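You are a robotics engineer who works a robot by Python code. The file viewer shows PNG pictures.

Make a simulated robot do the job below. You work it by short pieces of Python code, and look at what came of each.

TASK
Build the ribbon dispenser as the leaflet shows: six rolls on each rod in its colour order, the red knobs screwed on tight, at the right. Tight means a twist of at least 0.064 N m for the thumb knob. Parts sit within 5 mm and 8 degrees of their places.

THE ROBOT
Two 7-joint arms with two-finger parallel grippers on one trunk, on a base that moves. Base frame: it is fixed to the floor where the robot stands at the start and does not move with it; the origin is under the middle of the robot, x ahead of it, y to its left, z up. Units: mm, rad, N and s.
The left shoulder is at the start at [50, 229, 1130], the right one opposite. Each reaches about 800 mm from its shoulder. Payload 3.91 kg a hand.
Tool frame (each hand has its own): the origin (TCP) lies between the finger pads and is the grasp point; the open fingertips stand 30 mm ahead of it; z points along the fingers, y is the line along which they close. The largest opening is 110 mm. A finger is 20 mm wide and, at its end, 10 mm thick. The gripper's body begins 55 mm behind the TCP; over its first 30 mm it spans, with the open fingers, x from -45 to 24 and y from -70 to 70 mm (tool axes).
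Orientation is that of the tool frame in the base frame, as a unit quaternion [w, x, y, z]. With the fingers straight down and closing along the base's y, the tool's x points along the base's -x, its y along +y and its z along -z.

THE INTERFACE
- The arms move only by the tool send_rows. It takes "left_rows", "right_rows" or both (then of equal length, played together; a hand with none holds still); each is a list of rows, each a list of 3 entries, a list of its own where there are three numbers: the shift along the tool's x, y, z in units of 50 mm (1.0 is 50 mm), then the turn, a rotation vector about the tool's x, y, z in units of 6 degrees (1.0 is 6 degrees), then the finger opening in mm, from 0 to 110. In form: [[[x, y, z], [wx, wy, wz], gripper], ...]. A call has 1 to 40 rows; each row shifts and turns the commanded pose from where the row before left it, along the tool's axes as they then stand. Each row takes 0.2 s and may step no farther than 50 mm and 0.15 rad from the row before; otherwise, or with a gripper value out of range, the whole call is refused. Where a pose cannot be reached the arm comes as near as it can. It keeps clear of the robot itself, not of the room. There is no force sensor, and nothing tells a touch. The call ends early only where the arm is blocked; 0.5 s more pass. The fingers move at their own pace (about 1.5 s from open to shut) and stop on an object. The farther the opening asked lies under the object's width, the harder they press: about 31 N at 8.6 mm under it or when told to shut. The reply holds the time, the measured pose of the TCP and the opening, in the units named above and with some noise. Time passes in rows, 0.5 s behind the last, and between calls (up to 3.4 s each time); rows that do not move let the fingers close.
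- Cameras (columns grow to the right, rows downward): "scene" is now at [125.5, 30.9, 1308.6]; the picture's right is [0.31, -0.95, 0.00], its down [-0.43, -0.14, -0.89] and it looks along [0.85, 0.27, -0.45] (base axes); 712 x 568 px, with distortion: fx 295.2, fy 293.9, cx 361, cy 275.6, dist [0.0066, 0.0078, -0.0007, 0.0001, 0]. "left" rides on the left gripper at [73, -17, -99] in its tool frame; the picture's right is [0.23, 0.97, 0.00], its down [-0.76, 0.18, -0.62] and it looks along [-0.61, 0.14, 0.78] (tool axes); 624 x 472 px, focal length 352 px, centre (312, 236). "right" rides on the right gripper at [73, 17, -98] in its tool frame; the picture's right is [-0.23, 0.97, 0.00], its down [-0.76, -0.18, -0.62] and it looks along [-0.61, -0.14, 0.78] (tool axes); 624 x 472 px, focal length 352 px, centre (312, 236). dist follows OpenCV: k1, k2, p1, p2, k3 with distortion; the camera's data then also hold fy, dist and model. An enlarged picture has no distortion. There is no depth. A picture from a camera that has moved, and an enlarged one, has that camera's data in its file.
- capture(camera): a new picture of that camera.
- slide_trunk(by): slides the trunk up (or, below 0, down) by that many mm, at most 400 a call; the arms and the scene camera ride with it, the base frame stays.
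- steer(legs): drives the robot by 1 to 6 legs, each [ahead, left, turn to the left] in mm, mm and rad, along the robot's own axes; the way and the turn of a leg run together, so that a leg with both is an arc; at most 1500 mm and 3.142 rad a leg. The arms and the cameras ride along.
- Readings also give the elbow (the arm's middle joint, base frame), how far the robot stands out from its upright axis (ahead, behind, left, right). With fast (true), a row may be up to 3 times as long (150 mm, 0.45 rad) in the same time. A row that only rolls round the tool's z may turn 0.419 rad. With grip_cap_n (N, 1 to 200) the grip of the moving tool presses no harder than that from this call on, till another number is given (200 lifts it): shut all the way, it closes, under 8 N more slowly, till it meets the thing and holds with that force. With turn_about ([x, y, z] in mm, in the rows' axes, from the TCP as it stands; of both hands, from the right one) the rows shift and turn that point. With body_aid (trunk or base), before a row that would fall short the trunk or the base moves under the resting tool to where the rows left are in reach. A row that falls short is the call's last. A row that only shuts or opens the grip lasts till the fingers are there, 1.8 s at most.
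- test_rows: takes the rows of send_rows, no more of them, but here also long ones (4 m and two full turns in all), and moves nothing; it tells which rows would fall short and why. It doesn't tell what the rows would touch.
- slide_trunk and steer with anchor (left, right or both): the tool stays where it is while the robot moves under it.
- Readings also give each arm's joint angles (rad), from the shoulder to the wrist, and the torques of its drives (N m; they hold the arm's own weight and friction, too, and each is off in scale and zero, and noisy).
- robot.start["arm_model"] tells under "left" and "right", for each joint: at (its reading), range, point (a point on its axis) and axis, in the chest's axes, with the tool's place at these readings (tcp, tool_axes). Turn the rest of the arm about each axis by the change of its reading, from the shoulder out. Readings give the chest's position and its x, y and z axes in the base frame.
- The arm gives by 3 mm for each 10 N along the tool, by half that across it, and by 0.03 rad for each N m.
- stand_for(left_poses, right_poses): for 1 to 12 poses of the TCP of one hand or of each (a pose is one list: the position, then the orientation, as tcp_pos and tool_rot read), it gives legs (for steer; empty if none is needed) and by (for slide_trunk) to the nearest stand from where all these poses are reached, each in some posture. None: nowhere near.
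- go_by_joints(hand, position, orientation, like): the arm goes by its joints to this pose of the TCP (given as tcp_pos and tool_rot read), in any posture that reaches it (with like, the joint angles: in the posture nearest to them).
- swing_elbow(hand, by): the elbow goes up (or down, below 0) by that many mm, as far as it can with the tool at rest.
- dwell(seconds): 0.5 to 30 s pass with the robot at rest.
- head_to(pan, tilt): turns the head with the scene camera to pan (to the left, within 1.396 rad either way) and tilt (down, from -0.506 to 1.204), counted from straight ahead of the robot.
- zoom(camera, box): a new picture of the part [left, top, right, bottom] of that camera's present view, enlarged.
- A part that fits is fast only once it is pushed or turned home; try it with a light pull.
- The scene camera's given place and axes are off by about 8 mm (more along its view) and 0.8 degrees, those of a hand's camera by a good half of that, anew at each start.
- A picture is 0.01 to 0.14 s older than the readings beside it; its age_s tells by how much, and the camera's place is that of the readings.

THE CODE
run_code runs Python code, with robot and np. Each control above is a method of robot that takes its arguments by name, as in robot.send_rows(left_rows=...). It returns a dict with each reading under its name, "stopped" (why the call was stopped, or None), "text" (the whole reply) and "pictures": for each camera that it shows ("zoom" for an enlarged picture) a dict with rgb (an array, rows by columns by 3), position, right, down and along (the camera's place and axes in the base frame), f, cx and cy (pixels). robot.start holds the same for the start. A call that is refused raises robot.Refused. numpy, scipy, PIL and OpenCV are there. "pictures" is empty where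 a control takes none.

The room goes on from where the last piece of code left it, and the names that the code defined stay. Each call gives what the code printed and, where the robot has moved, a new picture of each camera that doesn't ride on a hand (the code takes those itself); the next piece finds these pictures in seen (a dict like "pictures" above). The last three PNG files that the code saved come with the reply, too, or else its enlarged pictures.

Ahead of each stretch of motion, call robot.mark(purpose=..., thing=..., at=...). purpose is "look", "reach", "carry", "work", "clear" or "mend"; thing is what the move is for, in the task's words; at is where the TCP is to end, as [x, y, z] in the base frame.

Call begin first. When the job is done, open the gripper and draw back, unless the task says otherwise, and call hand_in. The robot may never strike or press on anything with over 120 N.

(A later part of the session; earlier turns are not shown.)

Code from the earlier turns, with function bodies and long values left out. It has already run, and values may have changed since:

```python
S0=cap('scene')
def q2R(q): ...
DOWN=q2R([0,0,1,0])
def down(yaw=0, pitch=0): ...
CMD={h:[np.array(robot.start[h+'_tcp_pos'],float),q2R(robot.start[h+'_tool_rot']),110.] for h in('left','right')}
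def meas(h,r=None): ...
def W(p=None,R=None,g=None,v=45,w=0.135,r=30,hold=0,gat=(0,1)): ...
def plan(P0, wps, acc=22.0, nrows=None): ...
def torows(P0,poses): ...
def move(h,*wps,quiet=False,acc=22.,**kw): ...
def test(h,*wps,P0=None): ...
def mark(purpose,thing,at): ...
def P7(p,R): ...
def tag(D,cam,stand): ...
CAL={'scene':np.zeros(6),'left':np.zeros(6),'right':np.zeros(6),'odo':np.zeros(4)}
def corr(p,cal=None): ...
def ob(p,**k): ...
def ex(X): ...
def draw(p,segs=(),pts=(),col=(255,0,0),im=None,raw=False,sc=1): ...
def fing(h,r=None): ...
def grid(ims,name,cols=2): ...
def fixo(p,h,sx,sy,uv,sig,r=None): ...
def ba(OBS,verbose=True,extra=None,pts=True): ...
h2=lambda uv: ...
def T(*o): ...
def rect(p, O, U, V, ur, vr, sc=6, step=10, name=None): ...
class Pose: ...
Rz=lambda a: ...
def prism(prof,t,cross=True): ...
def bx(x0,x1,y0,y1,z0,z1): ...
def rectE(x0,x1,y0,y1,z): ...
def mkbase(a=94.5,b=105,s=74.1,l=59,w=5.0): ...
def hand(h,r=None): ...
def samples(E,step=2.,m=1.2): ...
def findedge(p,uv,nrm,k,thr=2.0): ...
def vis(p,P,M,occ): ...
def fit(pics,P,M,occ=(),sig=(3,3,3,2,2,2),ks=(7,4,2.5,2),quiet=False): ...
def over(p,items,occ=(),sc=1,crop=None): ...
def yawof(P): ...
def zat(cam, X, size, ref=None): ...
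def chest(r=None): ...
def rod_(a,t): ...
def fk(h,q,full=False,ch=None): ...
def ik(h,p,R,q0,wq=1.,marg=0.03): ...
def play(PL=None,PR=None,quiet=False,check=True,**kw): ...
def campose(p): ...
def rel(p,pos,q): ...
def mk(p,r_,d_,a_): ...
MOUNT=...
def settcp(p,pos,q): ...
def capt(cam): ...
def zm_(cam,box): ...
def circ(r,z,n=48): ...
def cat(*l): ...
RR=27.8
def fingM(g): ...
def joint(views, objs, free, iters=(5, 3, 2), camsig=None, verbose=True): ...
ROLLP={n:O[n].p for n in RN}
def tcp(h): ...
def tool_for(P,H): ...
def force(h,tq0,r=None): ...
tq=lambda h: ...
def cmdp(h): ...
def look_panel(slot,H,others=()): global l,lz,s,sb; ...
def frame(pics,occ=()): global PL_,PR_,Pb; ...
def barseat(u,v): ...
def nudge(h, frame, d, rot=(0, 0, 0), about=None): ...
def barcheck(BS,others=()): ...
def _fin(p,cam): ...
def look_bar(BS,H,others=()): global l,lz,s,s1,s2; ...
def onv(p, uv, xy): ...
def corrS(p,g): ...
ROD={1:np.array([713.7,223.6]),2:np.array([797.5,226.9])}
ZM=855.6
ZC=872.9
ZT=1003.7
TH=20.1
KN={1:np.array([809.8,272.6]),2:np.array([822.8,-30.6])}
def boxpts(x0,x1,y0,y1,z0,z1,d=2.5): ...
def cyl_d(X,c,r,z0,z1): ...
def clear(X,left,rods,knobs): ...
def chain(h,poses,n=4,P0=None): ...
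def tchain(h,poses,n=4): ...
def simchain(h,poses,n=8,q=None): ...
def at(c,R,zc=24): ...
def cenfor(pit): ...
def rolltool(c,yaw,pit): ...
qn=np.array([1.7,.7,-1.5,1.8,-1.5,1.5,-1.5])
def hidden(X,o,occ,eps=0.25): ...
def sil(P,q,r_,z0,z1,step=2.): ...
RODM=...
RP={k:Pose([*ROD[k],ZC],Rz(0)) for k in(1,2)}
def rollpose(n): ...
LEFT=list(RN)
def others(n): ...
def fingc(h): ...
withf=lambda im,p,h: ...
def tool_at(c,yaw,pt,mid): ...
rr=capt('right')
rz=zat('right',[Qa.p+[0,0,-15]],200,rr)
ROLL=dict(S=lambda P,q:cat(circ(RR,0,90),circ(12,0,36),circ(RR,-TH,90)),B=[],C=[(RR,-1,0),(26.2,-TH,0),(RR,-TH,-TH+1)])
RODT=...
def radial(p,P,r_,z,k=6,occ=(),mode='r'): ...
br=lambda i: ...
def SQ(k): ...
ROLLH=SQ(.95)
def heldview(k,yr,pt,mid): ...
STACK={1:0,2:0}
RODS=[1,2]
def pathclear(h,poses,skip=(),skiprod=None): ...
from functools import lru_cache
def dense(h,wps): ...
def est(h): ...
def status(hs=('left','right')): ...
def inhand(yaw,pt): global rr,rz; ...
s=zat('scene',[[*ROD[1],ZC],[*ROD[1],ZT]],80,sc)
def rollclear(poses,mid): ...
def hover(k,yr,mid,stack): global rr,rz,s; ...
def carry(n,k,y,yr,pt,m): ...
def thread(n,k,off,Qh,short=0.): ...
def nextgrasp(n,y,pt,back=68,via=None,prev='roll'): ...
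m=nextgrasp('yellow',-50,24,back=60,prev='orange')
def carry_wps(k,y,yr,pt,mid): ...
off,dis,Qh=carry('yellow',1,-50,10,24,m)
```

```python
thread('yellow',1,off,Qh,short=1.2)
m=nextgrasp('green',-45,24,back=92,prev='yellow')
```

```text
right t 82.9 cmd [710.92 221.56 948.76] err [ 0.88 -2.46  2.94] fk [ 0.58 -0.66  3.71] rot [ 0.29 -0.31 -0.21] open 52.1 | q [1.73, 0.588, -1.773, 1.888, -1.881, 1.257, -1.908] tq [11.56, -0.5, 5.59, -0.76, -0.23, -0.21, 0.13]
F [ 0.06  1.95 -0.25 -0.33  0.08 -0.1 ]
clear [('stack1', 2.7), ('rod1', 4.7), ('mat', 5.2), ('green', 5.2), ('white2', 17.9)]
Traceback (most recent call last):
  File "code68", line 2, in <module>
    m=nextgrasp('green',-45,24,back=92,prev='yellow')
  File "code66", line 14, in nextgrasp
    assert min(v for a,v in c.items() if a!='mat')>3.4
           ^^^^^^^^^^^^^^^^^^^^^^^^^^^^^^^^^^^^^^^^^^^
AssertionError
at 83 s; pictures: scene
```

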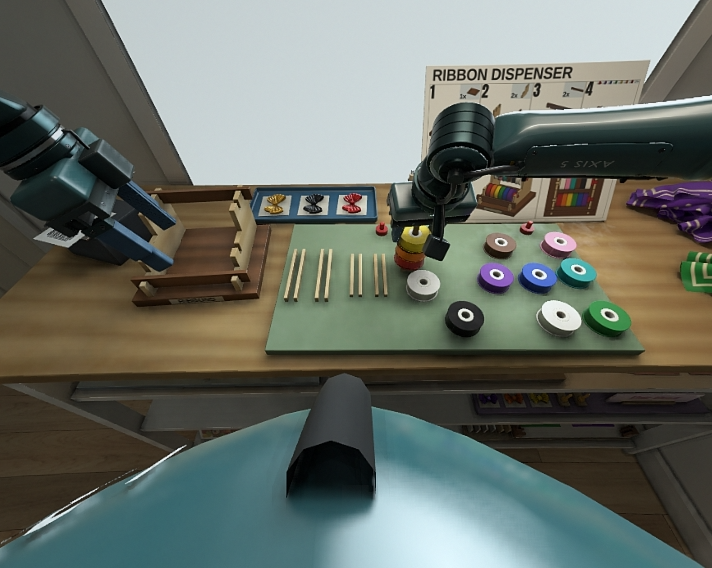

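```python
def nextgrasp(n,y,pt,back=68,via=None,prev='roll'):
    Tg=rolltool([*ROLLP[n][:2],866.0],y,pt);p=CMD['right'][0];zt=CMD['right'][1].apply([0,0,1])
    g0=CMD['right'][2];CMD['right'][2]=66
    w=[W(p-zt*back,v=35,r=25)]+(via(Tg) if via else [])+[W(Tg.p+[0,0,62],Tg.R,66,r=32),W(Tg.p,v=20,hold=1)]
    c=pathclear('right',dense('right',w));CMD['right'][2]=g0
    assert min(v for a,v in c.items() if a!='mat')>2.5
    mark('clear',prev+' roll',p-zt*back);move('right',W(g=66,hold=1),quiet=True)
    mark('reach',n.rstrip('12')+' roll',Tg.p);move('right',*w,W(g=40,hold=1))
    return inhand(y,pt)
m=nextgrasp('green',-45,24,back=92,prev='yellow')
assert 50<meas('right')[2]<56 and np.linalg.norm(m-cenfor(24))<3.5
off,dis,Qh=carry('green',1,-45,10,24,m)
```

```text
clear [('stack1', 3.7), ('rod1', 4.7), ('mat', 5.2), ('green', 5.2), ('white2', 17.9)]
right t 87.6 cmd [597.31 -74.95 889.87] err [-0.71  1.25  3.33] fk [0.88 0.94 3.45] rot [ 0.12  0.09 -0.05] open 51.9 | q [1.644, 1.438, -1.887, 2.26, -2.14, 1.426, -1.414] tq [5.68, -1.2, 4.77, 0.52, -0.22, 0.09, 0.14]
fit dx [ 2.28 -0.16 -2.48  0.04  0.03  0.  ] n [114] med 0.19 P[600.83 -78.61 873.56] rpy[  0.04   0.03 -45.  ]
in hand: mid [ 6.04 -0.15 26.7 ] want [ 6.91  0.   23.06]
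Traceback (most recent call last):
  File "code69", line 11, in <module>
    assert 50<meas('right')[2]<56 and np.linalg.norm(m-cenfor(24))<3.5
           ^^^^^^^^^^^^^^^^^^^^^^^^^^^^^^^^^^^^^^^^^^^^^^^^^^^^^^^^^^^
AssertionError
at 88 s; pictures: scene, a.png
```

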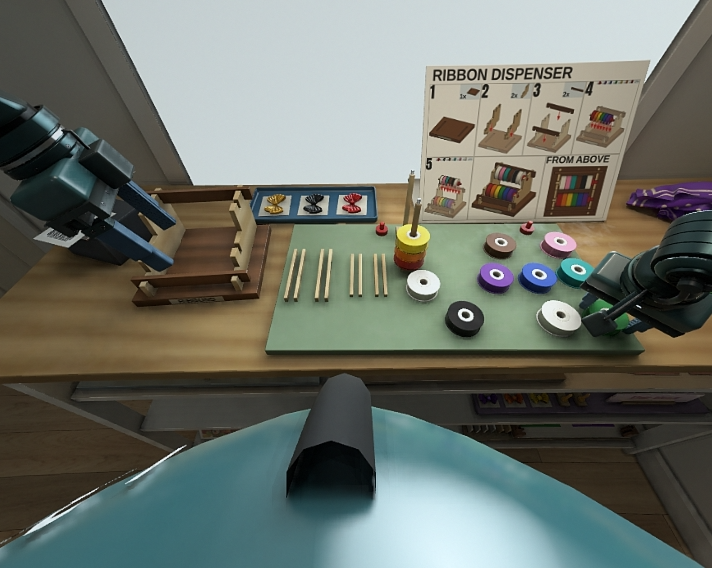

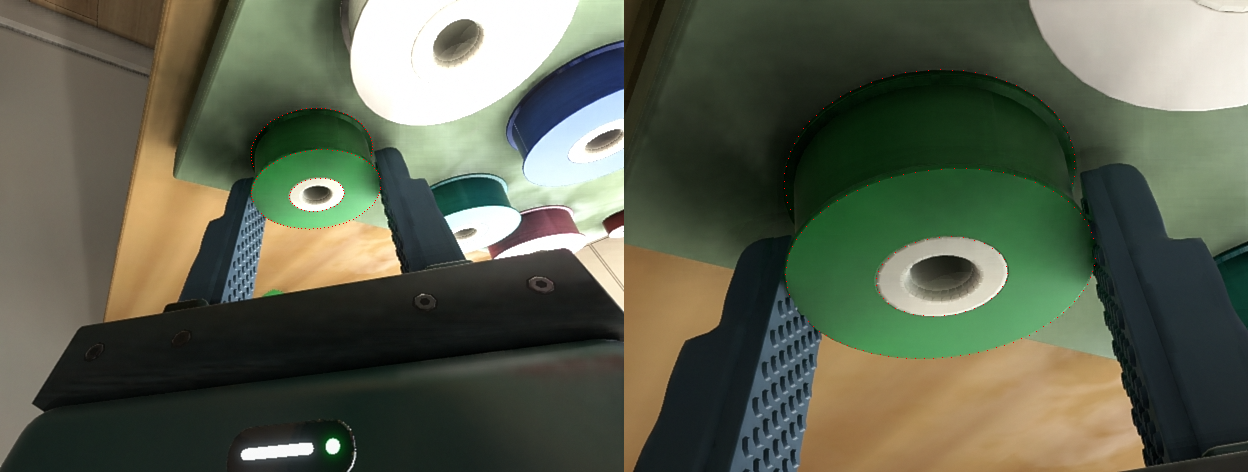

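```python
def est(h):
    m=tcp(h);c=cmdp(h)
    if np.linalg.norm(m.p-c.p)>6.5: return m
    return Pose(.5*c.p+.5*m.p,m.R)
off,dis,Qh=carry('green',1,-45,10,24,m)
```

```text
clear [('mat', 10.2), ('rod1', 18.5), ('white2', 22.9), ('teal', 34.1), ('blue', 52.9)]
roll to rods 5.6
right t 90.4 cmd [ 708.38  222.97 1045.6 ] err [-0.58 -2.97  2.6 ] fk [ 1.42 -1.95  1.03] rot [ 0.29 -0.31 -0.21] open 51.1 | q [1.878, 0.586, -1.653, 1.85, -1.684, 1.401, -1.997] tq [11.58, -0.15, 5.48, -1.02, -0.28, -0.25, 0.14]
roll P[ 713.74  222.27 1029.95] rpy[ 0.2 -0.4 10. ] mid [ 5.87 -0.26 26.97] | off hand [-1.17 -1.92] scene [-0.33 -1.42] | rod h [714.98 224.24] s [713.95 223.47]
at 90 s; pictures: scene, a.png
```

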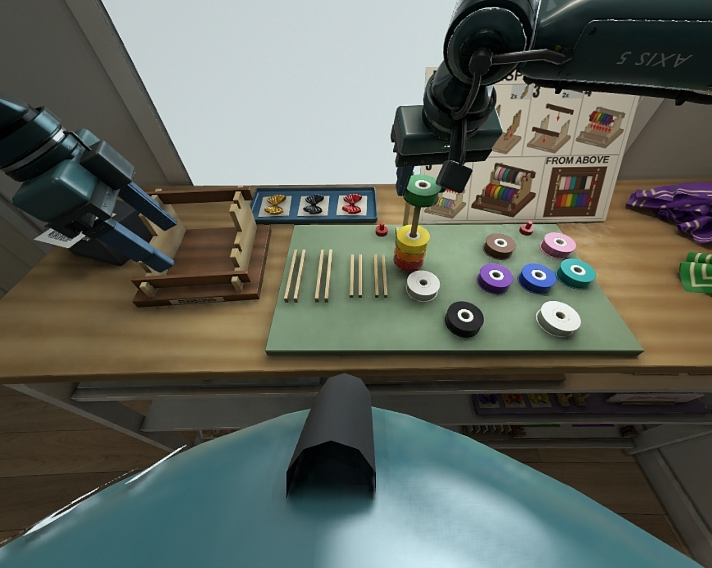

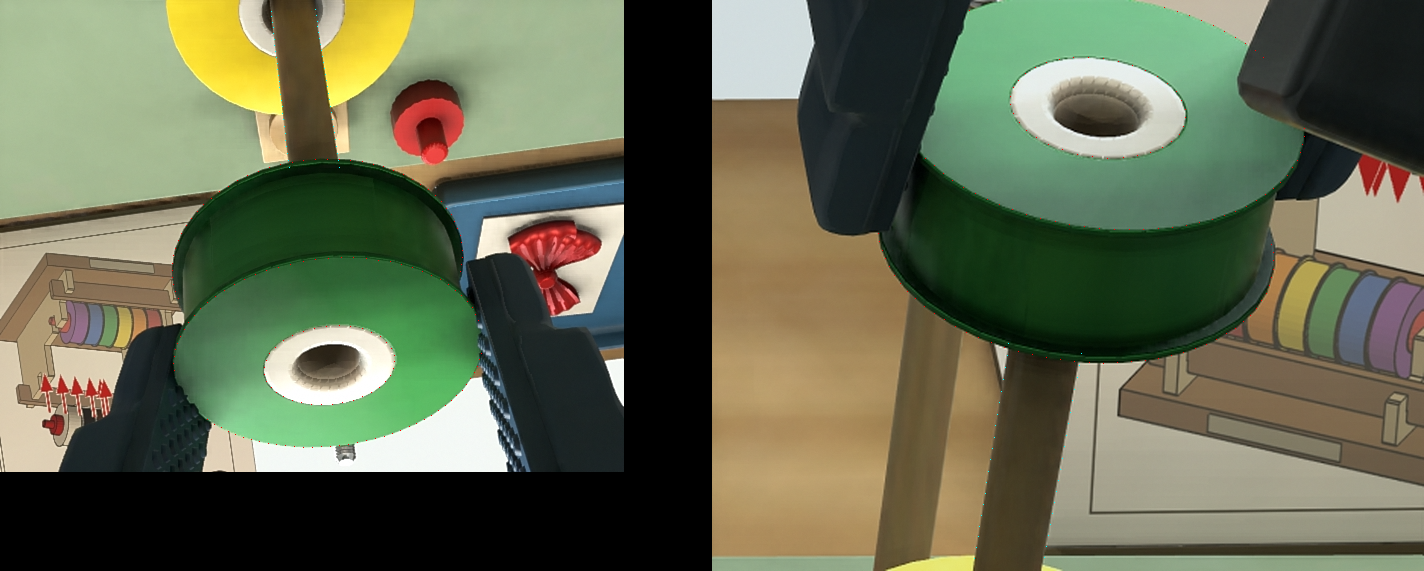

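```python
thread('green',1,off*.65,Qh)
m=nextgrasp('blue',-48,24,back=78,prev='green')
assert 49.5<meas('right')[2]<56 and np.linalg.norm(m-cenfor(24))<5
off,dis,Qh=carry('blue',1,-48,10,24,m)
```

```text
right t 91.8 cmd [708.87 224.05 969.25] err [-0.57 -0.45  1.95] fk [ 0.79 -0.49  1.6 ] rot [ 0.29 -0.31 -0.21] open 51.1 | q [1.747, 0.583, -1.735, 1.89, -1.852, 1.299, -1.915] tq [12.42, -0.49, 5.56, -0.73, -0.25, -0.24, 0.12]
F [-0.95  0.27  0.8  -0.08 -0.07 -0.02]
clear [('stack1', 3.9), ('mat', 5.2), ('blue', 5.2), ('rod1', 9.7), ('teal', 16.9)]
right t 96.8 cmd [679.54   2.1  889.87] err [ 0.26 -0.1   2.13] fk [ 0.92 -0.1   1.55] rot [0.21 0.03 0.03] open 52.3 | q [1.676, 1.011, -1.918, 1.99, -2.032, 1.44, -1.216] tq [10.0, -0.79, 5.35, 0.06, -0.26, 0.09, 0.16]
fit dx [ 1.72 -0.21 -0.78  0.14 -0.02  0.  ] n [129] med 0.16 P[682.71  -1.56 875.83] rpy[  0.14  -0.02 -48.  ]
in hand: mid [ 5.85 -0.19 24.92] want [ 6.91  0.   23.06]
clear [('mat', 10.2), ('rod1', 17.5), ('teal', 17.6), ('purple', 24.2), ('white2', 28.8)]
roll to rods 5.6
right t 99.4 cmd [ 708.92  223.06 1043.9 ] err [ 1.08 -0.56  2.3 ] fk [ 1.   -0.49  1.81] rot [ 0.04  0.03 -0.26] open 52.0 | q [1.878, 0.579, -1.656, 1.843, -1.679, 1.401, -1.998] tq [11.87, -0.99, 5.61, -1.54, -0.28, -0.23, 0.22]
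roll P[ 714.32  223.35 1029.86] rpy[ 0.01 -0.02 10.  ] mid [ 5.79 -0.28 25.04] | off hand [ 0.11 -0.28] scene [ 0.16 -0.52] | rod h [714.21 223.64] s [713.92 223.6 ]
at 99 s; pictures: scene, a.png
```

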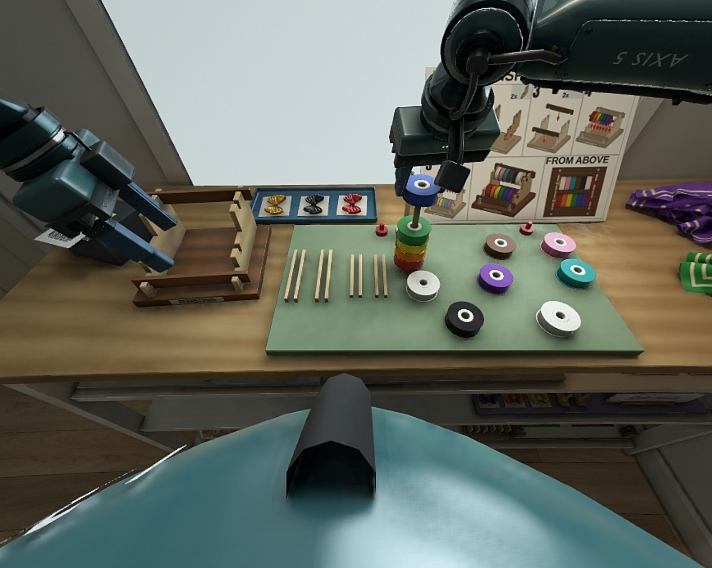

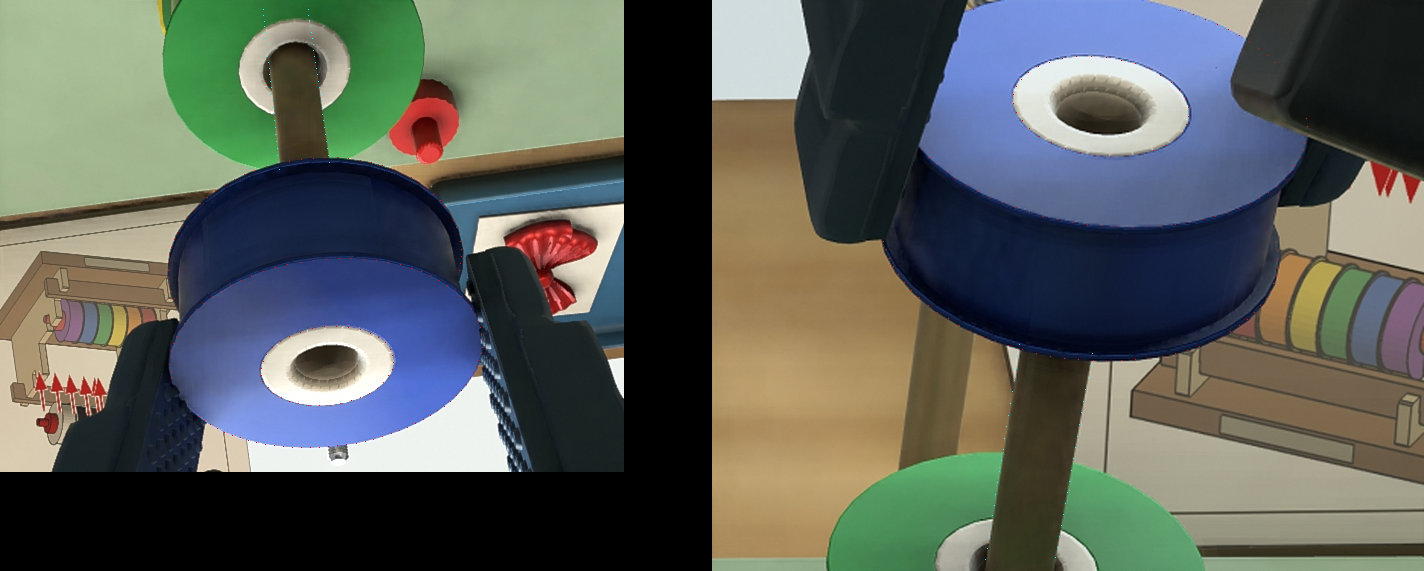

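```python
thread('blue',1,off*.65,Qh)
m=nextgrasp('purple',0,24,back=60,prev='blue',via=lambda Tg:[W([675,120,1020],Tg.R,r=40)])
assert 49.5<meas('right')[2]<56 and np.linalg.norm(m-cenfor(24))<5
off,dis,Qh=carry('purple',1,0,10,24,m)
```

```text
right t 100.9 cmd [708.83 223.32 987.73] err [ 1.07 -0.52  1.27] fk [ 1.08 -0.03  1.58] rot [ 0.04  0.03 -0.26] open 52.0 | q [1.782, 0.583, -1.717, 1.88, -1.801, 1.323, -1.941] tq [11.75, -0.27, 5.73, -0.64, -0.38, -0.31, 0.11]
F [-3.65 -3.37 -0.22  0.61 -0.74  0.33]
clear [('stack1', 4.6), ('mat', 5.2), ('purple', 5.2), ('rod1', 12.7), ('brown', 38.7)]
right t 104.8 cmd [675.82  73.51 889.87] err [-0.32 -2.41  1.23] fk [-0.51 -0.98  2.24] rot [-0.09 -0.24 -0.14] open 53.1 | q [1.616, 1.037, -1.862, 2.107, -2.091, 1.178, -1.902] tq [9.53, -0.47, 5.02, 0.67, -0.25, -0.15, 0.13]
fit dx [ 1.15 -0.11 -0.29 -0.16 -0.02 -0.  ] n [129] med 0.22 P[679.98  72.15 875.89] rpy[-0.16 -0.02  0.  ]
in hand: mid [ 6.18 -0.13 24.25] want [ 6.91  0.   23.06]
clear [('mat', 10.2), ('rod1', 17.2), ('brown', 38.7), ('stack1', 39.2), ('white2', 56.3)]
roll to rods 5.6
right t 107.0 cmd [ 709.49  223.16 1043.42] err [1.11 1.44 1.88] fk [1.44 0.45 2.26] rot [ 0.14 -0.43 -0.01] open 52.5 | q [1.887, 0.576, -1.667, 1.843, -1.681, 1.391, -1.995] tq [11.67, -1.19, 5.46, -1.67, -0.21, -0.24, 0.09]
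roll P[ 714.78  224.52 1029.47] rpy[ 0.03 -0.27 10.  ] mid [ 5.94 -0.22 24.7 ] | off hand [0.86 0.51] scene [0.45 0.52] | rod h [713.97 224.02] s [713.98 223.51]
at 107 s; pictures: scene, a.png
```

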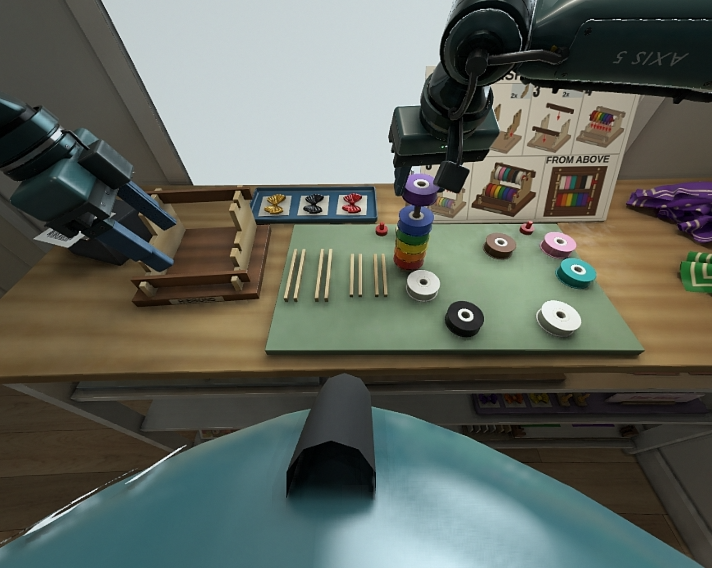

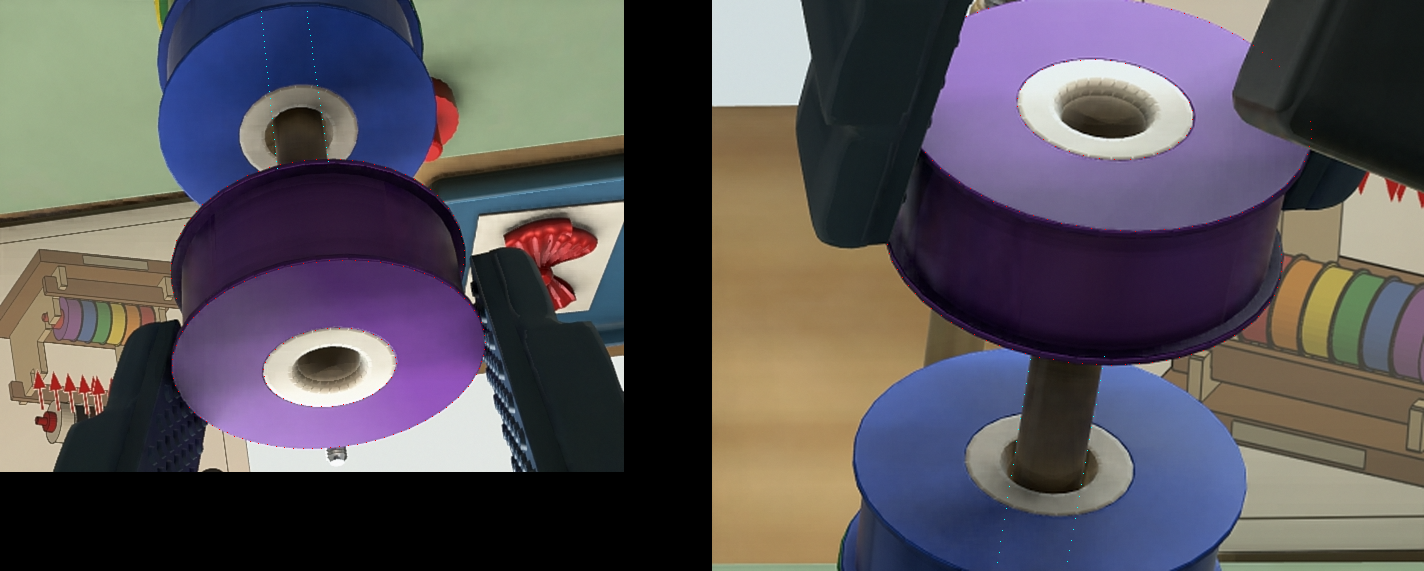

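```python
thread('purple',1,off*.65,Qh)
def boxE(lo,hi):
    c=np.array([[x,y,z] for x in(lo[0],hi[0]) for y in(lo[1],hi[1]) for z in(lo[2],hi[2])],float)
    return [c[[i,j]] for i in range(8) for j in range(i+1,8) if bin(i^j).count('1')==1]
sc=capt('scene');ims=[]
for h,c in(('right',1),('left',-1)):
    e=est(h);z=zat('scene',e([[0,0,30],[0,0,-200],[110,0,-120],[0,80,-80],[0,-80,-80]]),100,sc)
    im=draw(z,[e(x) for x in boxE((-45,-70,-85),(24,70,-55))],col=(255,0,0))
    im=draw(z,[e(x) for x in boxE((62,min(c*-3,c*45),-142),(112,max(c*-3,c*45),-95))],col=(0,255,0),im=im)
    im=draw(z,[e(np.vstack([circ(45,-120)[0]]))],pts=[e(MOUNT[h].add(np.r_[CAL[h][3:],0,0,0]).p)],col=(255,255,0),im=im)
    ims.append(im);globals()['HZ_'+h]=(z,e)
grid(ims,'a.png')
```

```text
right t 108.2 cmd [ 709.07  222.83 1007.75] err [ 0.13 -0.53  1.65] fk [ 0.04 -0.07  2.01] rot [ 0.03 -0.44 -0.03] open 52.5 | q [1.827, 0.586, -1.705, 1.88, -1.759, 1.342, -1.955] tq [12.06, -0.95, 5.8, -1.31, -0.19, -0.27, 0.12]
F [-1.84 -1.14  0.81  0.23 -0.25  0.05]
at 108 s; pictures: scene, a.png
```

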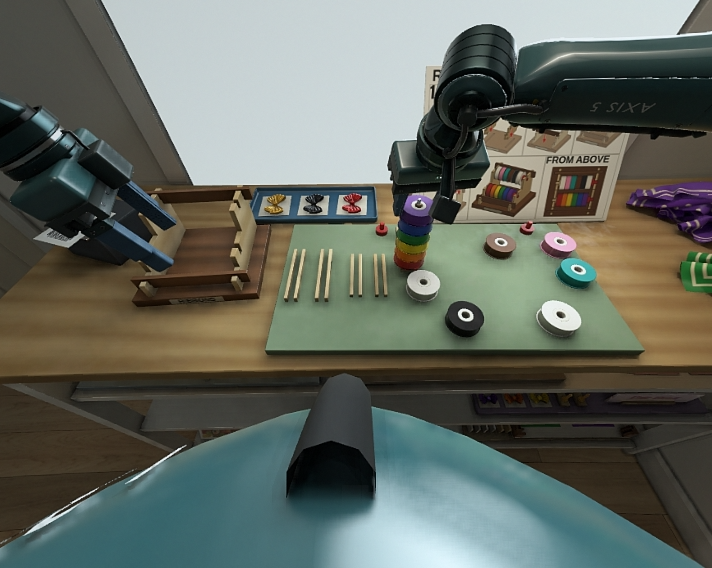

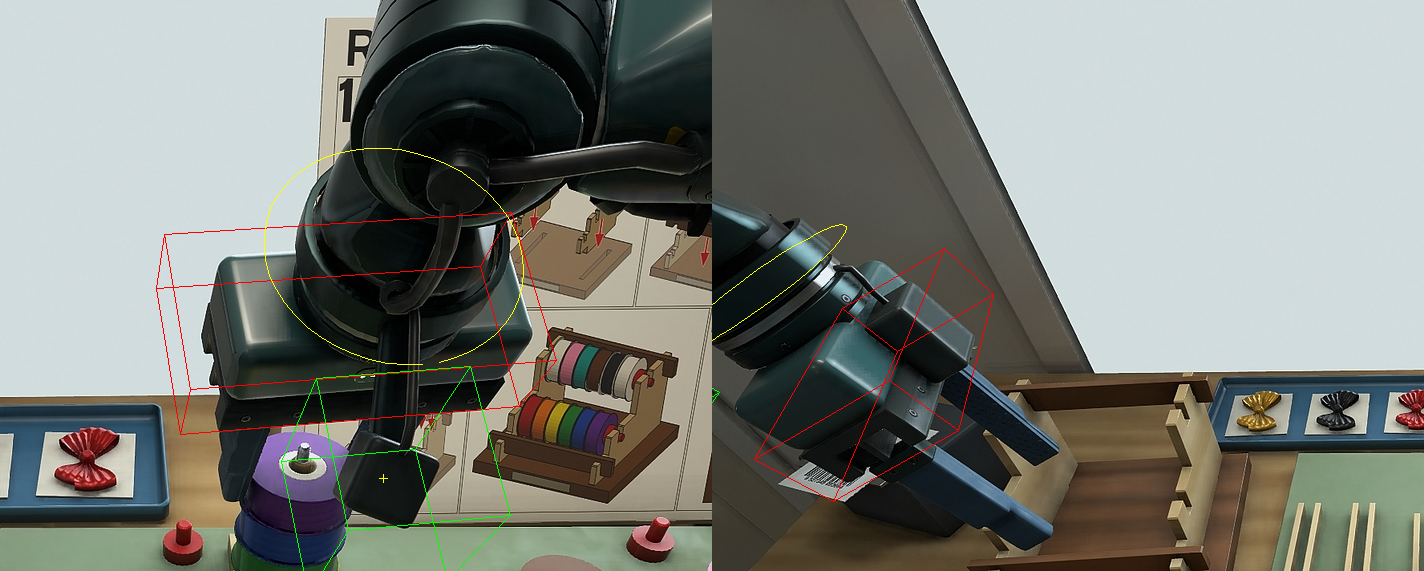

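```python
def camP(h): return MOUNT[h].add(np.r_[CAL[h][3:],CAL[h][:3]])
def handwire(h,e):
    c=1 if h=='right' else -1;Cp=e*camP(h)
    return {(255,0,0):[e(x) for x in boxE((-24,-57,-97),(24,57,-55))+boxE((-45,-18,-92),(-24,18,-62))],(0,255,0):[Cp(x) for x in boxE((-12,-12,-18),(12,12,2))]+[e(np.array([[35,c*8,-103],[80,c*19,-108]],float))],
    (255,255,0):[e(circ(r_,z)[0][list(range(48))+[0]]) for r_,z in((33,-100),(37,-115),(37,-130))]}
def hw(p,h,e,sc=1):
    im=draw(p,sc=sc)
    for col,sg in handwire(h,e).items(): im=draw(p,sg,col=col,im=im,sc=sc)
    return im
S0a=corrS(dict(S0,cam='scene',stand=0),'A');e0=Pose([351.8,-26.3,1087.3],q2R([.001,.001,1,0]));e0L=Pose([402.8,392.5,1105.1],DOWN)
i3=hw(S0a,'right',e0,3).crop((1200,600,1912,1250));i4=hw(S0a,'left',e0L,4).crop((200,500,912,1150))
grid([hw(HZ_right[0],'right',HZ_right[1]),hw(HZ_left[0],'left',HZ_left[1]),i3,i4],'a.png')
```

```text
at 108 s; pictures: a.png
```

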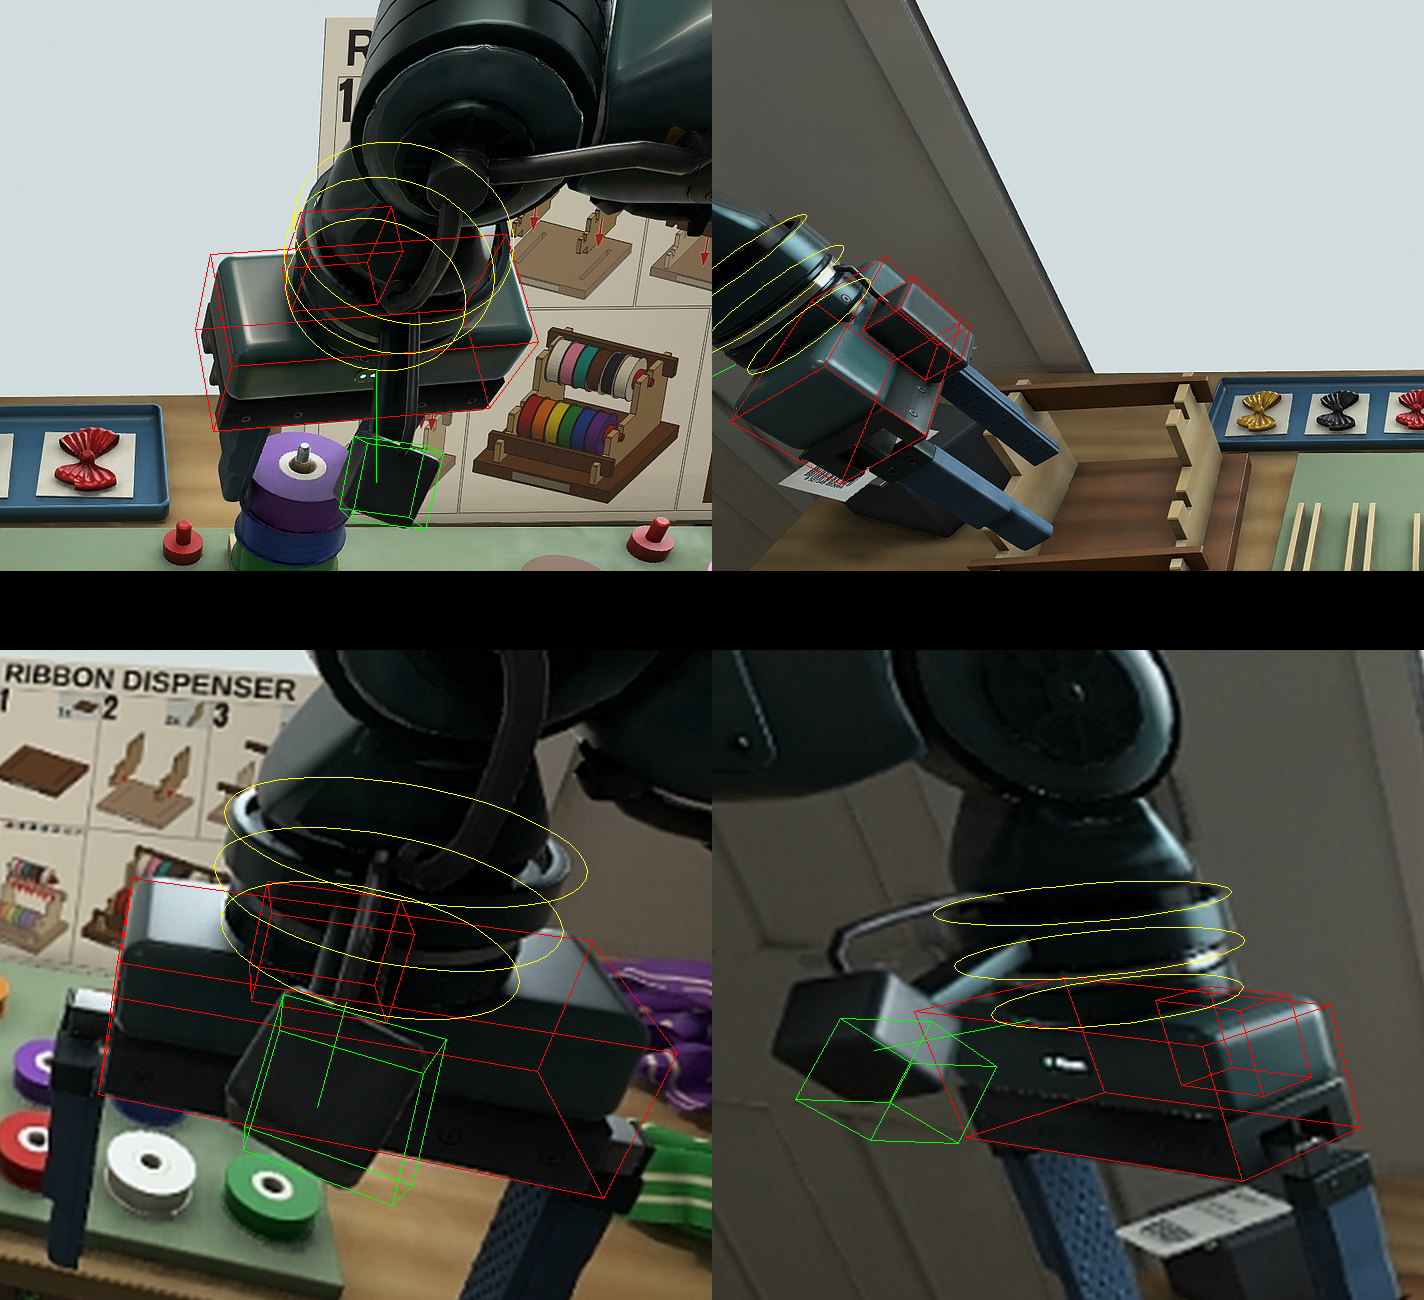

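```python
@lru_cache(None)
def handpts(g,h='right'):
    o=[];c=1 if h=='right' else -1
    for s_ in(-1,1):
        o+=[boxpts(-10,10,*sorted([s_*g/2,s_*(g/2+10)]),3,30),boxpts(-10,10,*sorted([s_*g/2,s_*(g/2+15)]),-55,3)]
    o+=[boxpts(-24,24,-57,57,-98,-55,3),boxpts(-45,-24,-20,20,-93,-60,4),camP('right')(boxpts(-13,13,-13,13,-19,3,3))*[1,c,1],boxpts(30,72,2,22,-120,-103,3)*[1,c,1]]
    o+=[circ(r_,z,72)[0] for r_,z in((31,-99),(32,-104),(35,-108),(35,-114),(36,-120),(36,-130),(36,-145),(45,-160),(55,-175),(60,-190))]
    return np.vstack(o)
K1=zat('scene',[[*KN[1],866]],40,sc);K2=zat('scene',[[*KN[2],866]],40,sc)
def mkknob(rd=13,hd=10,rs=5,ht=23.4):
    return dict(S=lambda P,q:cat(circ(rd,hd,48),circ(rd,0,48),sil(P,q,rs,hd+.5,ht-1.5,1),circ(rs-.4,ht-.4,24),circ(rs,hd+.01,24)),B=[],C=[(rd,0,hd),(rs,hd,ht-.5)])
KNOB=mkknob();KP={}
for k,z in((1,K1),(2,K2)): KP[k]=fit([z],Pose([*KN[k],ZM],Rz(0)),KNOB,sig=(2,2,.01,.01,.01,.01),ks=(10,6,4))
grid([over(K1,[(KP[1],KNOB)]),over(K2,[(KP[2],KNOB)])],'a.png')
def clr(X):
    return dict(rod2=min(cyl_d(X,ROD[2],5,ZM,996),cyl_d(X,ROD[2],3,ZM,ZT)),rod1=min(cyl_d(X,ROD[1],RR,ZM,994),cyl_d(X,ROD[1],3,ZM,ZT)),hold=cyl_d(X,ROD[2],22,ZM,873))
for offx in(0,4):
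    for yaw in range(0,131,10):
        R=down(yaw);T_=Pose(np.array([*KN[1],897.5])-R.apply([offx,0,0]),R);X=np.vstack([T_(handpts(20))+[0,0,dz] for dz in(0,3,20,40,60,80,100)])
        print(offx,yaw,{a:round(float(v),1) for a,v in clr(X).items()},ik('right',T_.p,R,qn)[0].round(2),round(ik('right',T_.p,R,qn)[1],1))
```

```text
fit dx [-0.7  -0.03 -0.   -0.   -0.   -0.  ] n [86] med 0.7 P[809.1  272.57 855.6 ] rpy[-0. -0. -0.]
fit dx [-0.53 -0.43 -0.   -0.    0.    0.  ] n [94] med 0.63 P[822.27 -31.03 855.6 ] rpy[-0.  0.  0.]
0 0 {'rod2': -4.2, 'rod1': 26.7, 'hold': 3.8} [ 1.52  0.06 -1.62  0.78 -1.57  1.49 -2.39] 0.0
0 10 {'rod2': -3.7, 'rod1': 11.6, 'hold': 3.0} [ 1.52  0.06 -1.62  0.78 -1.57  1.49 -2.56] 0.0
0 20 {'rod2': -1.8, 'rod1': -0.3, 'hold': 3.4} [ 1.52  0.06 -1.62  0.78 -1.57  1.49 -2.73] 0.0
0 30 {'rod2': 4.5, 'rod1': -0.3, 'hold': 5.1} [ 1.52  0.06 -1.62  0.78 -1.57  1.49 -2.91] 0.0
0 40 {'rod2': 9.5, 'rod1': -0.3, 'hold': 7.7} [ 1.53  0.12 -1.65  0.92 -1.57  1.46 -2.97] 16.1
0 50 {'rod2': 9.5, 'rod1': -0.3, 'hold': 10.9} [ 1.57  0.18 -1.72  1.1  -1.57  1.4  -2.97] 43.7
0 60 {'rod2': 9.5, 'rod1': 1.3, 'hold': 13.7} [ 1.62  0.21 -1.81  1.25 -1.57  1.32 -2.97] 72.7
0 70 {'rod2': 3.1, 'rod1': 15.4, 'hold': 15.6} [ 1.71  0.22 -1.94  1.38 -1.57  1.21 -2.97] 101.6
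0 80 {'rod2': -1.6, 'rod1': 22.4, 'hold': 15.6} [ 1.82  0.19 -2.13  1.51 -1.57  1.03 -2.97] 128.7
0 90 {'rod2': -2.2, 'rod1': 18.6, 'hold': 13.7} [ 2.    0.08 -2.43  1.63 -1.57  0.69 -2.97] 151.0
0 100 {'rod2': -1.4, 'rod1': 19.0, 'hold': 10.9} [ 2.05  0.04 -2.54  1.7  -1.7   0.54 -2.97] 166.3
0 110 {'rod2': 2.2, 'rod1': 22.3, 'hold': 7.6} [ 2.05  0.05 -2.54  1.75 -1.87  0.51 -2.97] 180.6
0 120 {'rod2': 4.4, 'rod1': 22.9, 'hold': 5.0} [ 2.04  0.06 -2.54  1.79 -2.03  0.49 -2.97] 194.8
0 130 {'rod2': -1.9, 'rod1': 20.3, 'hold': 3.4} [ 2.04  0.07 -2.54  1.82 -2.19  0.46 -2.97] 209.1
4 0 {'rod2': -3.5, 'rod1': 27.5, 'hold': 4.5} [ 1.51  0.04 -1.62  0.74 -1.57  1.49 -2.41] 0.0
4 10 {'rod2': -4.1, 'rod1': 13.0, 'hold': 4.8} [ 1.51  0.04 -1.62  0.74 -1.57  1.49 -2.58] 0.0
4 20 {'rod2': 2.2, 'rod1': 0.8, 'hold': 6.3} [ 1.51  0.04 -1.62  0.74 -1.57  1.49 -2.76] 0.0
4 30 {'rod2': 8.5, 'rod1': -0.3, 'hold': 8.6} [ 1.51  0.04 -1.62  0.74 -1.57  1.49 -2.93] 0.0
4 40 {'rod2': 12.9, 'rod1': -0.3, 'hold': 11.6} [ 1.53  0.11 -1.66  0.91 -1.57  1.46 -2.97] 18.3
4 50 {'rod2': 13.2, 'rod1': -0.3, 'hold': 14.9} [ 1.57  0.17 -1.72  1.09 -1.57  1.4  -2.97] 45.3
4 60 {'rod2': 10.3, 'rod1': 2.6, 'hold': 17.7} [ 1.62  0.2  -1.81  1.24 -1.57  1.32 -2.97] 73.8
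4 70 {'rod2': 3.1, 'rod1': 15.0, 'hold': 19.6} [ 1.7   0.21 -1.94  1.37 -1.57  1.21 -2.97] 102.1
4 80 {'rod2': -1.8, 'rod1': 25.8, 'hold': 19.6} [ 1.82  0.18 -2.12  1.5  -1.57  1.03 -2.97] 128.8
4 90 {'rod2': -1.7, 'rod1': 20.9, 'hold': 17.7} [ 1.99  0.08 -2.42  1.62 -1.57  0.71 -2.97] 151.0
4 100 {'rod2': -1.2, 'rod1': 19.8, 'hold': 14.9} [ 2.05  0.03 -2.54  1.69 -1.69  0.54 -2.97] 166.0
4 110 {'rod2': 2.2, 'rod1': 22.3, 'hold': 11.5} [ 2.05  0.04 -2.54  1.74 -1.86  0.51 -2.97] 179.9
4 120 {'rod2': 8.0, 'rod1': 22.9, 'hold': 8.6} [ 2.05  0.05 -2.54  1.79 -2.02  0.49 -2.97] 193.7
4 130 {'rod2': 2.1, 'rod1': 20.3, 'hold': 6.3} [ 2.05  0.06 -2.54  1.82 -2.18  0.46 -2.97] 207.6
at 108 s; pictures: a.png
```

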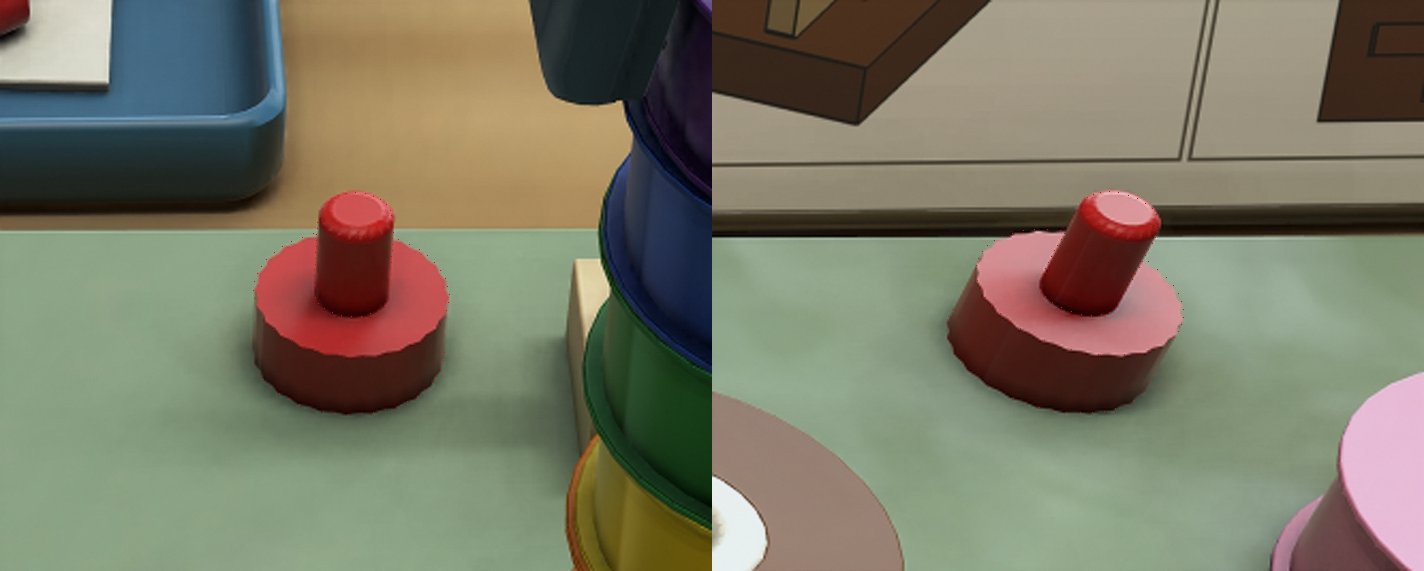

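```python
KN={k:(KN[k]+KP[k].p[:2])/2 for k in(1,2)}
for lean in(0,3):
  for tz in(899,901):
    for offx in(3,5):
        o=[]
        for yaw in (22,25,28,31):
            R=down(yaw,-lean);T_=Pose(np.array([*KN[1],tz-26])-R.apply([offx,0,26]),R);X=np.vstack([T_(handpts(20))+[0,0,dz] for dz in(0,3,20,40,60,80,100)]);c=clr(X)
            o.append('%d: %.1f %.1f'%(yaw,c['rod2'],c['rod1']))
        print(lean,tz,offx,' | '.join(o))
Xc=camP('right')(boxpts(-12,12,-12,12,-18,2,2));print(Xc[Xc[:,2].argmax()],Xc.min(0),Xc.max(0))
R=down(28);T_=Pose(np.array([*KN[1],900.5])-R.apply([4,0,0]),R)
print(tchain('right',[Pose(CMD['right'][0]+[0,0,50],CMD['right'][1]),Pose(T_.p+[0,0,150],R),T_,Pose(T_.p+[0,0,165],R),Pose([*ROD[1],1050],down(55))],5))
print(ik('right',np.array([*ROD[1],1045]),down(55),qn))
```

```text
0 899 3 22: 2.3 1.2 | 25: 4.1 1.2 | 28: 6.1 1.2 | 31: 7.8 1.2
0 899 5 22: 4.3 1.2 | 25: 6.1 1.2 | 28: 8.1 1.2 | 31: 9.8 1.2
0 901 3 22: 2.3 3.2 | 25: 4.1 3.2 | 28: 6.1 3.2 | 31: 7.8 3.2
0 901 5 22: 4.3 3.2 | 25: 6.1 3.2 | 28: 8.1 3.2 | 31: 9.8 3.2
3 899 3 22: 6.5 6.5 | 25: 8.4 5.8 | 28: 10.3 5.6 | 31: 12.0 5.6
3 899 5 22: 8.5 7.5 | 25: 10.4 6.4 | 28: 12.3 5.9 | 31: 14.0 5.8
3 901 3 22: 6.5 8.3 | 25: 8.4 7.7 | 28: 10.3 7.6 | 31: 12.0 7.6
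3 901 5 22: 8.5 9.1 | 25: 10.4 8.2 | 28: 12.3 7.8 | 31: 14.0 7.7
[ 88.8    6.18 -97.65] [  65.03    1.86 -128.26] [100.95  32.41 -97.65]
every row is in reach
(array([ 1.61,  0.4 , -1.29,  1.48, -1.57,  1.87, -2.97]), np.float64(6.992711125601287))
at 108 s; pictures: scene
```

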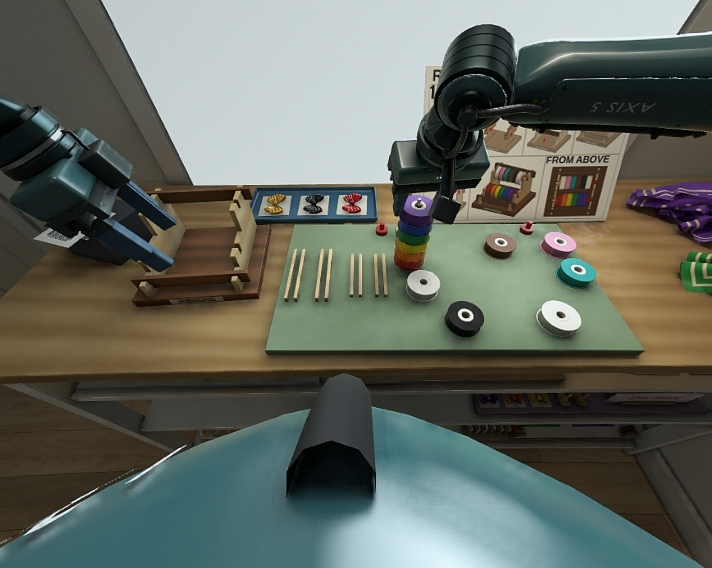

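```python
Rk=down(30);Tk=Pose(np.array([*KN[1],900.])-Rk.apply([1,0,0]),Rk)
p=CMD['right'][0];zt=CMD['right'][1].apply([0,0,1]);g0=CMD['right'][2];CMD['right'][2]=66
w=[W(p-zt*22+[0,0,25],v=30,r=22),W([*Tk.p[:2],1058],Rk,22,r=26,gat=(.1,1)),W(Tk.p+[0,0,58],v=25,hold=2)]
c=pathclear('right',dense('right',w));CMD['right'][2]=g0
assert min(c.values())>2.5
mark('clear','purple roll',p-zt*22+[0,0,25]);move('right',W(g=66,hold=1),quiet=True)
mark('reach','red knob',Tk.p);move('right',*w)
rr=capt('right');sc=capt('scene');e=est('right')
rz=zat('right',[[*KN[1],866]],120,rr);s=zat('scene',[[*KN[1],866],e.p+[0,0,100]],110,sc)
Q=fit([rz],Pose([*KN[1],ZM],Rz(0)),KNOB,sig=(4,4,.01,.01,.01,.01),ks=(14,10,6,4));print('knob in tool',e.inv()(Q.p))
grid([over(rr,[(Q,KNOB),(RP[2],RODM)]),over(rz,[(Q,KNOB)]),withf(hw(s,'right',e),s,'right')],'a.png')
```

```text
clear [('stack1', 5.2), ('rod2', 15.9), ('rod1', 28.0), ('kn1', 53.7), ('hold2', 64.9)]
right t 111.4 cmd [810.32 273.08 958.  ] err [-1.22 -0.88  3.  ] fk [-0.23  0.2   2.39] rot [0.08 0.14 0.13] open 22.7 | q [1.651, 0.061, -1.686, 0.787, -1.435, 1.55, -2.916] tq [16.02, 0.73, 3.37, -0.7, -0.01, -0.08, 0.2]
fit dx [ 0.1  -0.05 -0.   -0.   -0.    0.  ] n [84] med 0.81 P[809.55 272.54 855.6 ] rpy[-0. -0.  0.]
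knob in tool [  0.04  -0.26 103.9 ]
at 111 s; pictures: scene, a.png
```

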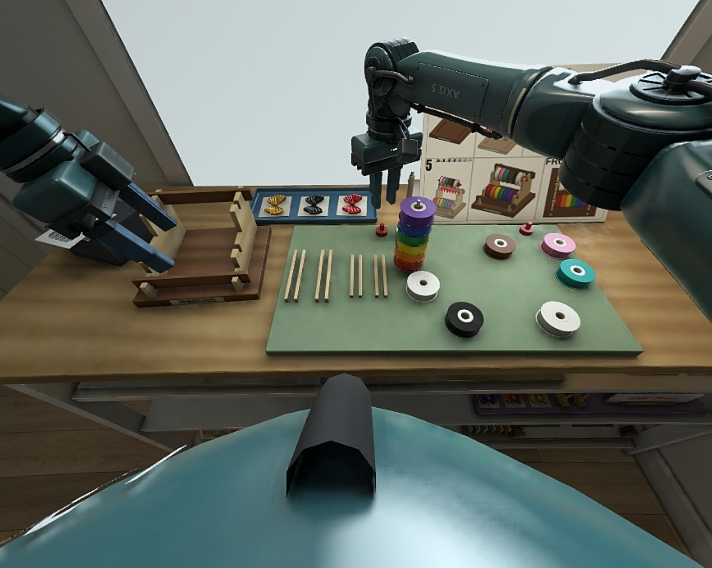

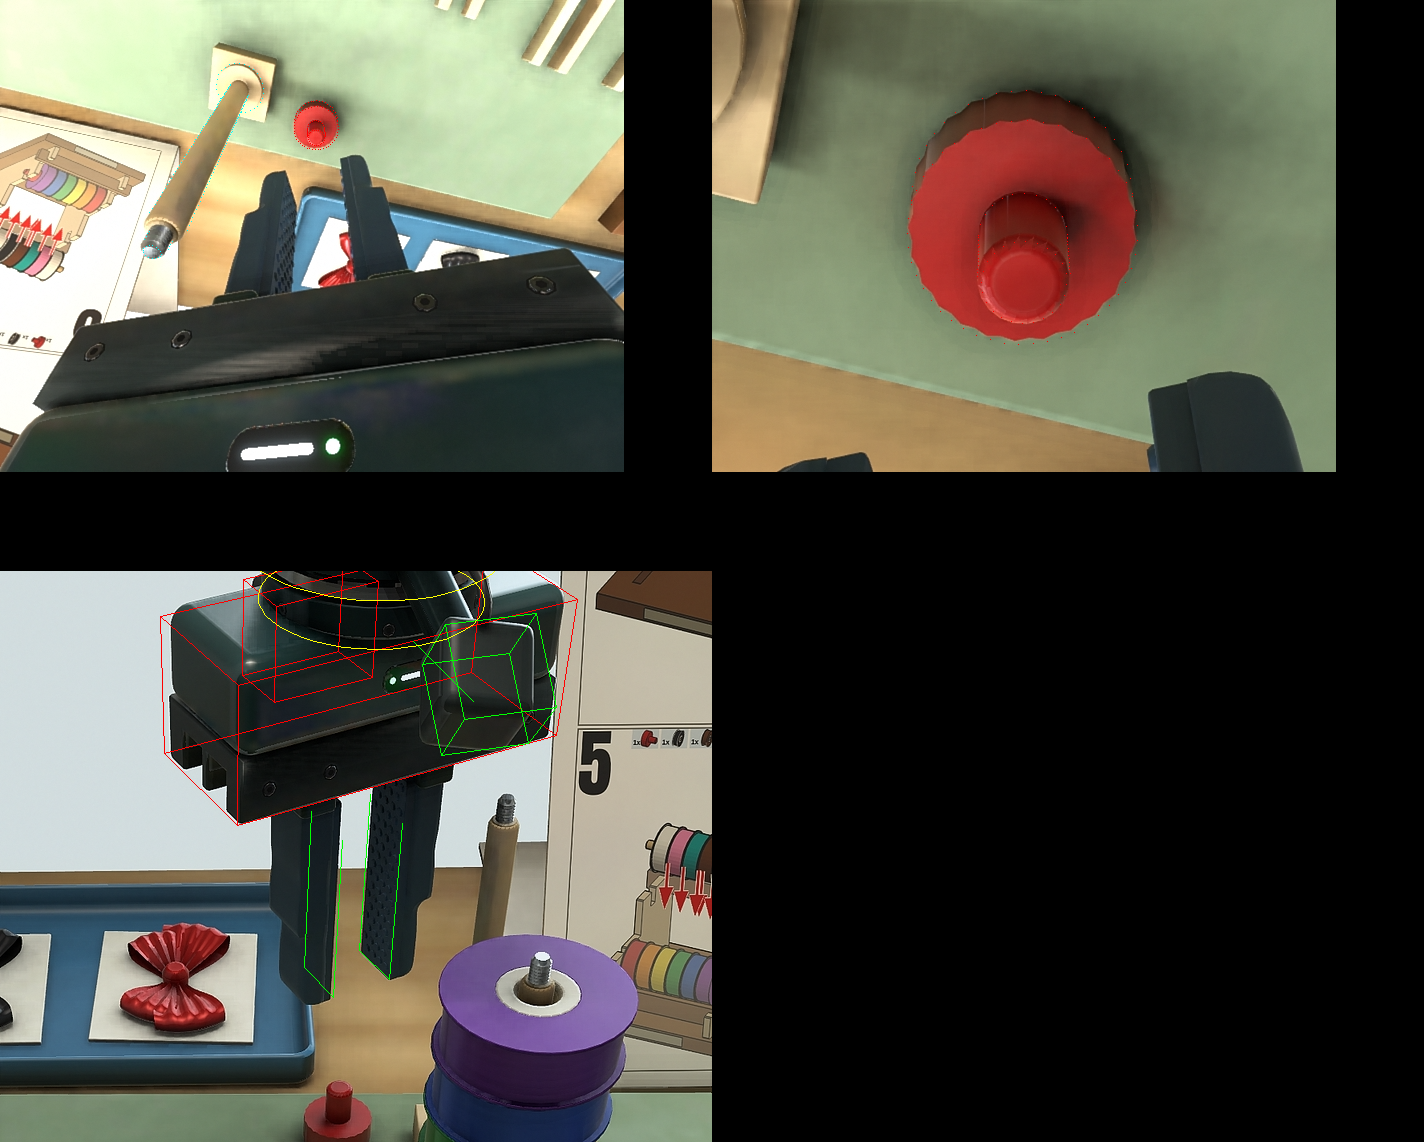

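```python
pk=Tk.p+Rk.apply([-.7,0,0])+[0,0,-1];t0=tq('right')
move('right',W(pk+[0,0,10],v=20,r=3),W(pk,v=6,hold=1));print('F',force('right',t0))
sc=capt('scene');e=est('right');s=zat('scene',[[*KN[1],866],e.p+[0,0,110]],100,sc);rr=capt('right');rz=zat('right',[[*KN[1],870]],150,rr)
Q=fit([rz],Pose([*KN[1],ZM],Rz(0)),KNOB,sig=(4,4,2,.01,.01,.01),ks=(14,10,6,4));print('knob in tool',e.inv()(Q.p))
grid([draw(rr),over(rz,[(Q,KNOB)]),withf(hw(s,'right',e),s,'right')],'a.png')
```

```text
right t 112.9 cmd [810.92 273.43 899.  ] err [-1.02 -0.23  3.4 ] fk [-0.36 -0.06  1.44] rot [0.   0.   0.13] open 22.7 | q [1.553, 0.052, -1.717, 0.771, -1.477, 1.456, -2.922] tq [15.9, -0.74, 3.29, -1.03, 0.09, -0.13, 0.1]
F [ 6.55  4.54 -1.03 -0.76  1.28  0.1 ]
fit dx [ 1.18  0.56 -1.5   0.    0.    0.  ] n [95] med 0.8 P[810.63 273.14 854.1 ] rpy[0. 0. 0.]
knob in tool [-0.1  -0.26 46.6 ]
at 113 s; pictures: scene, a.png
```

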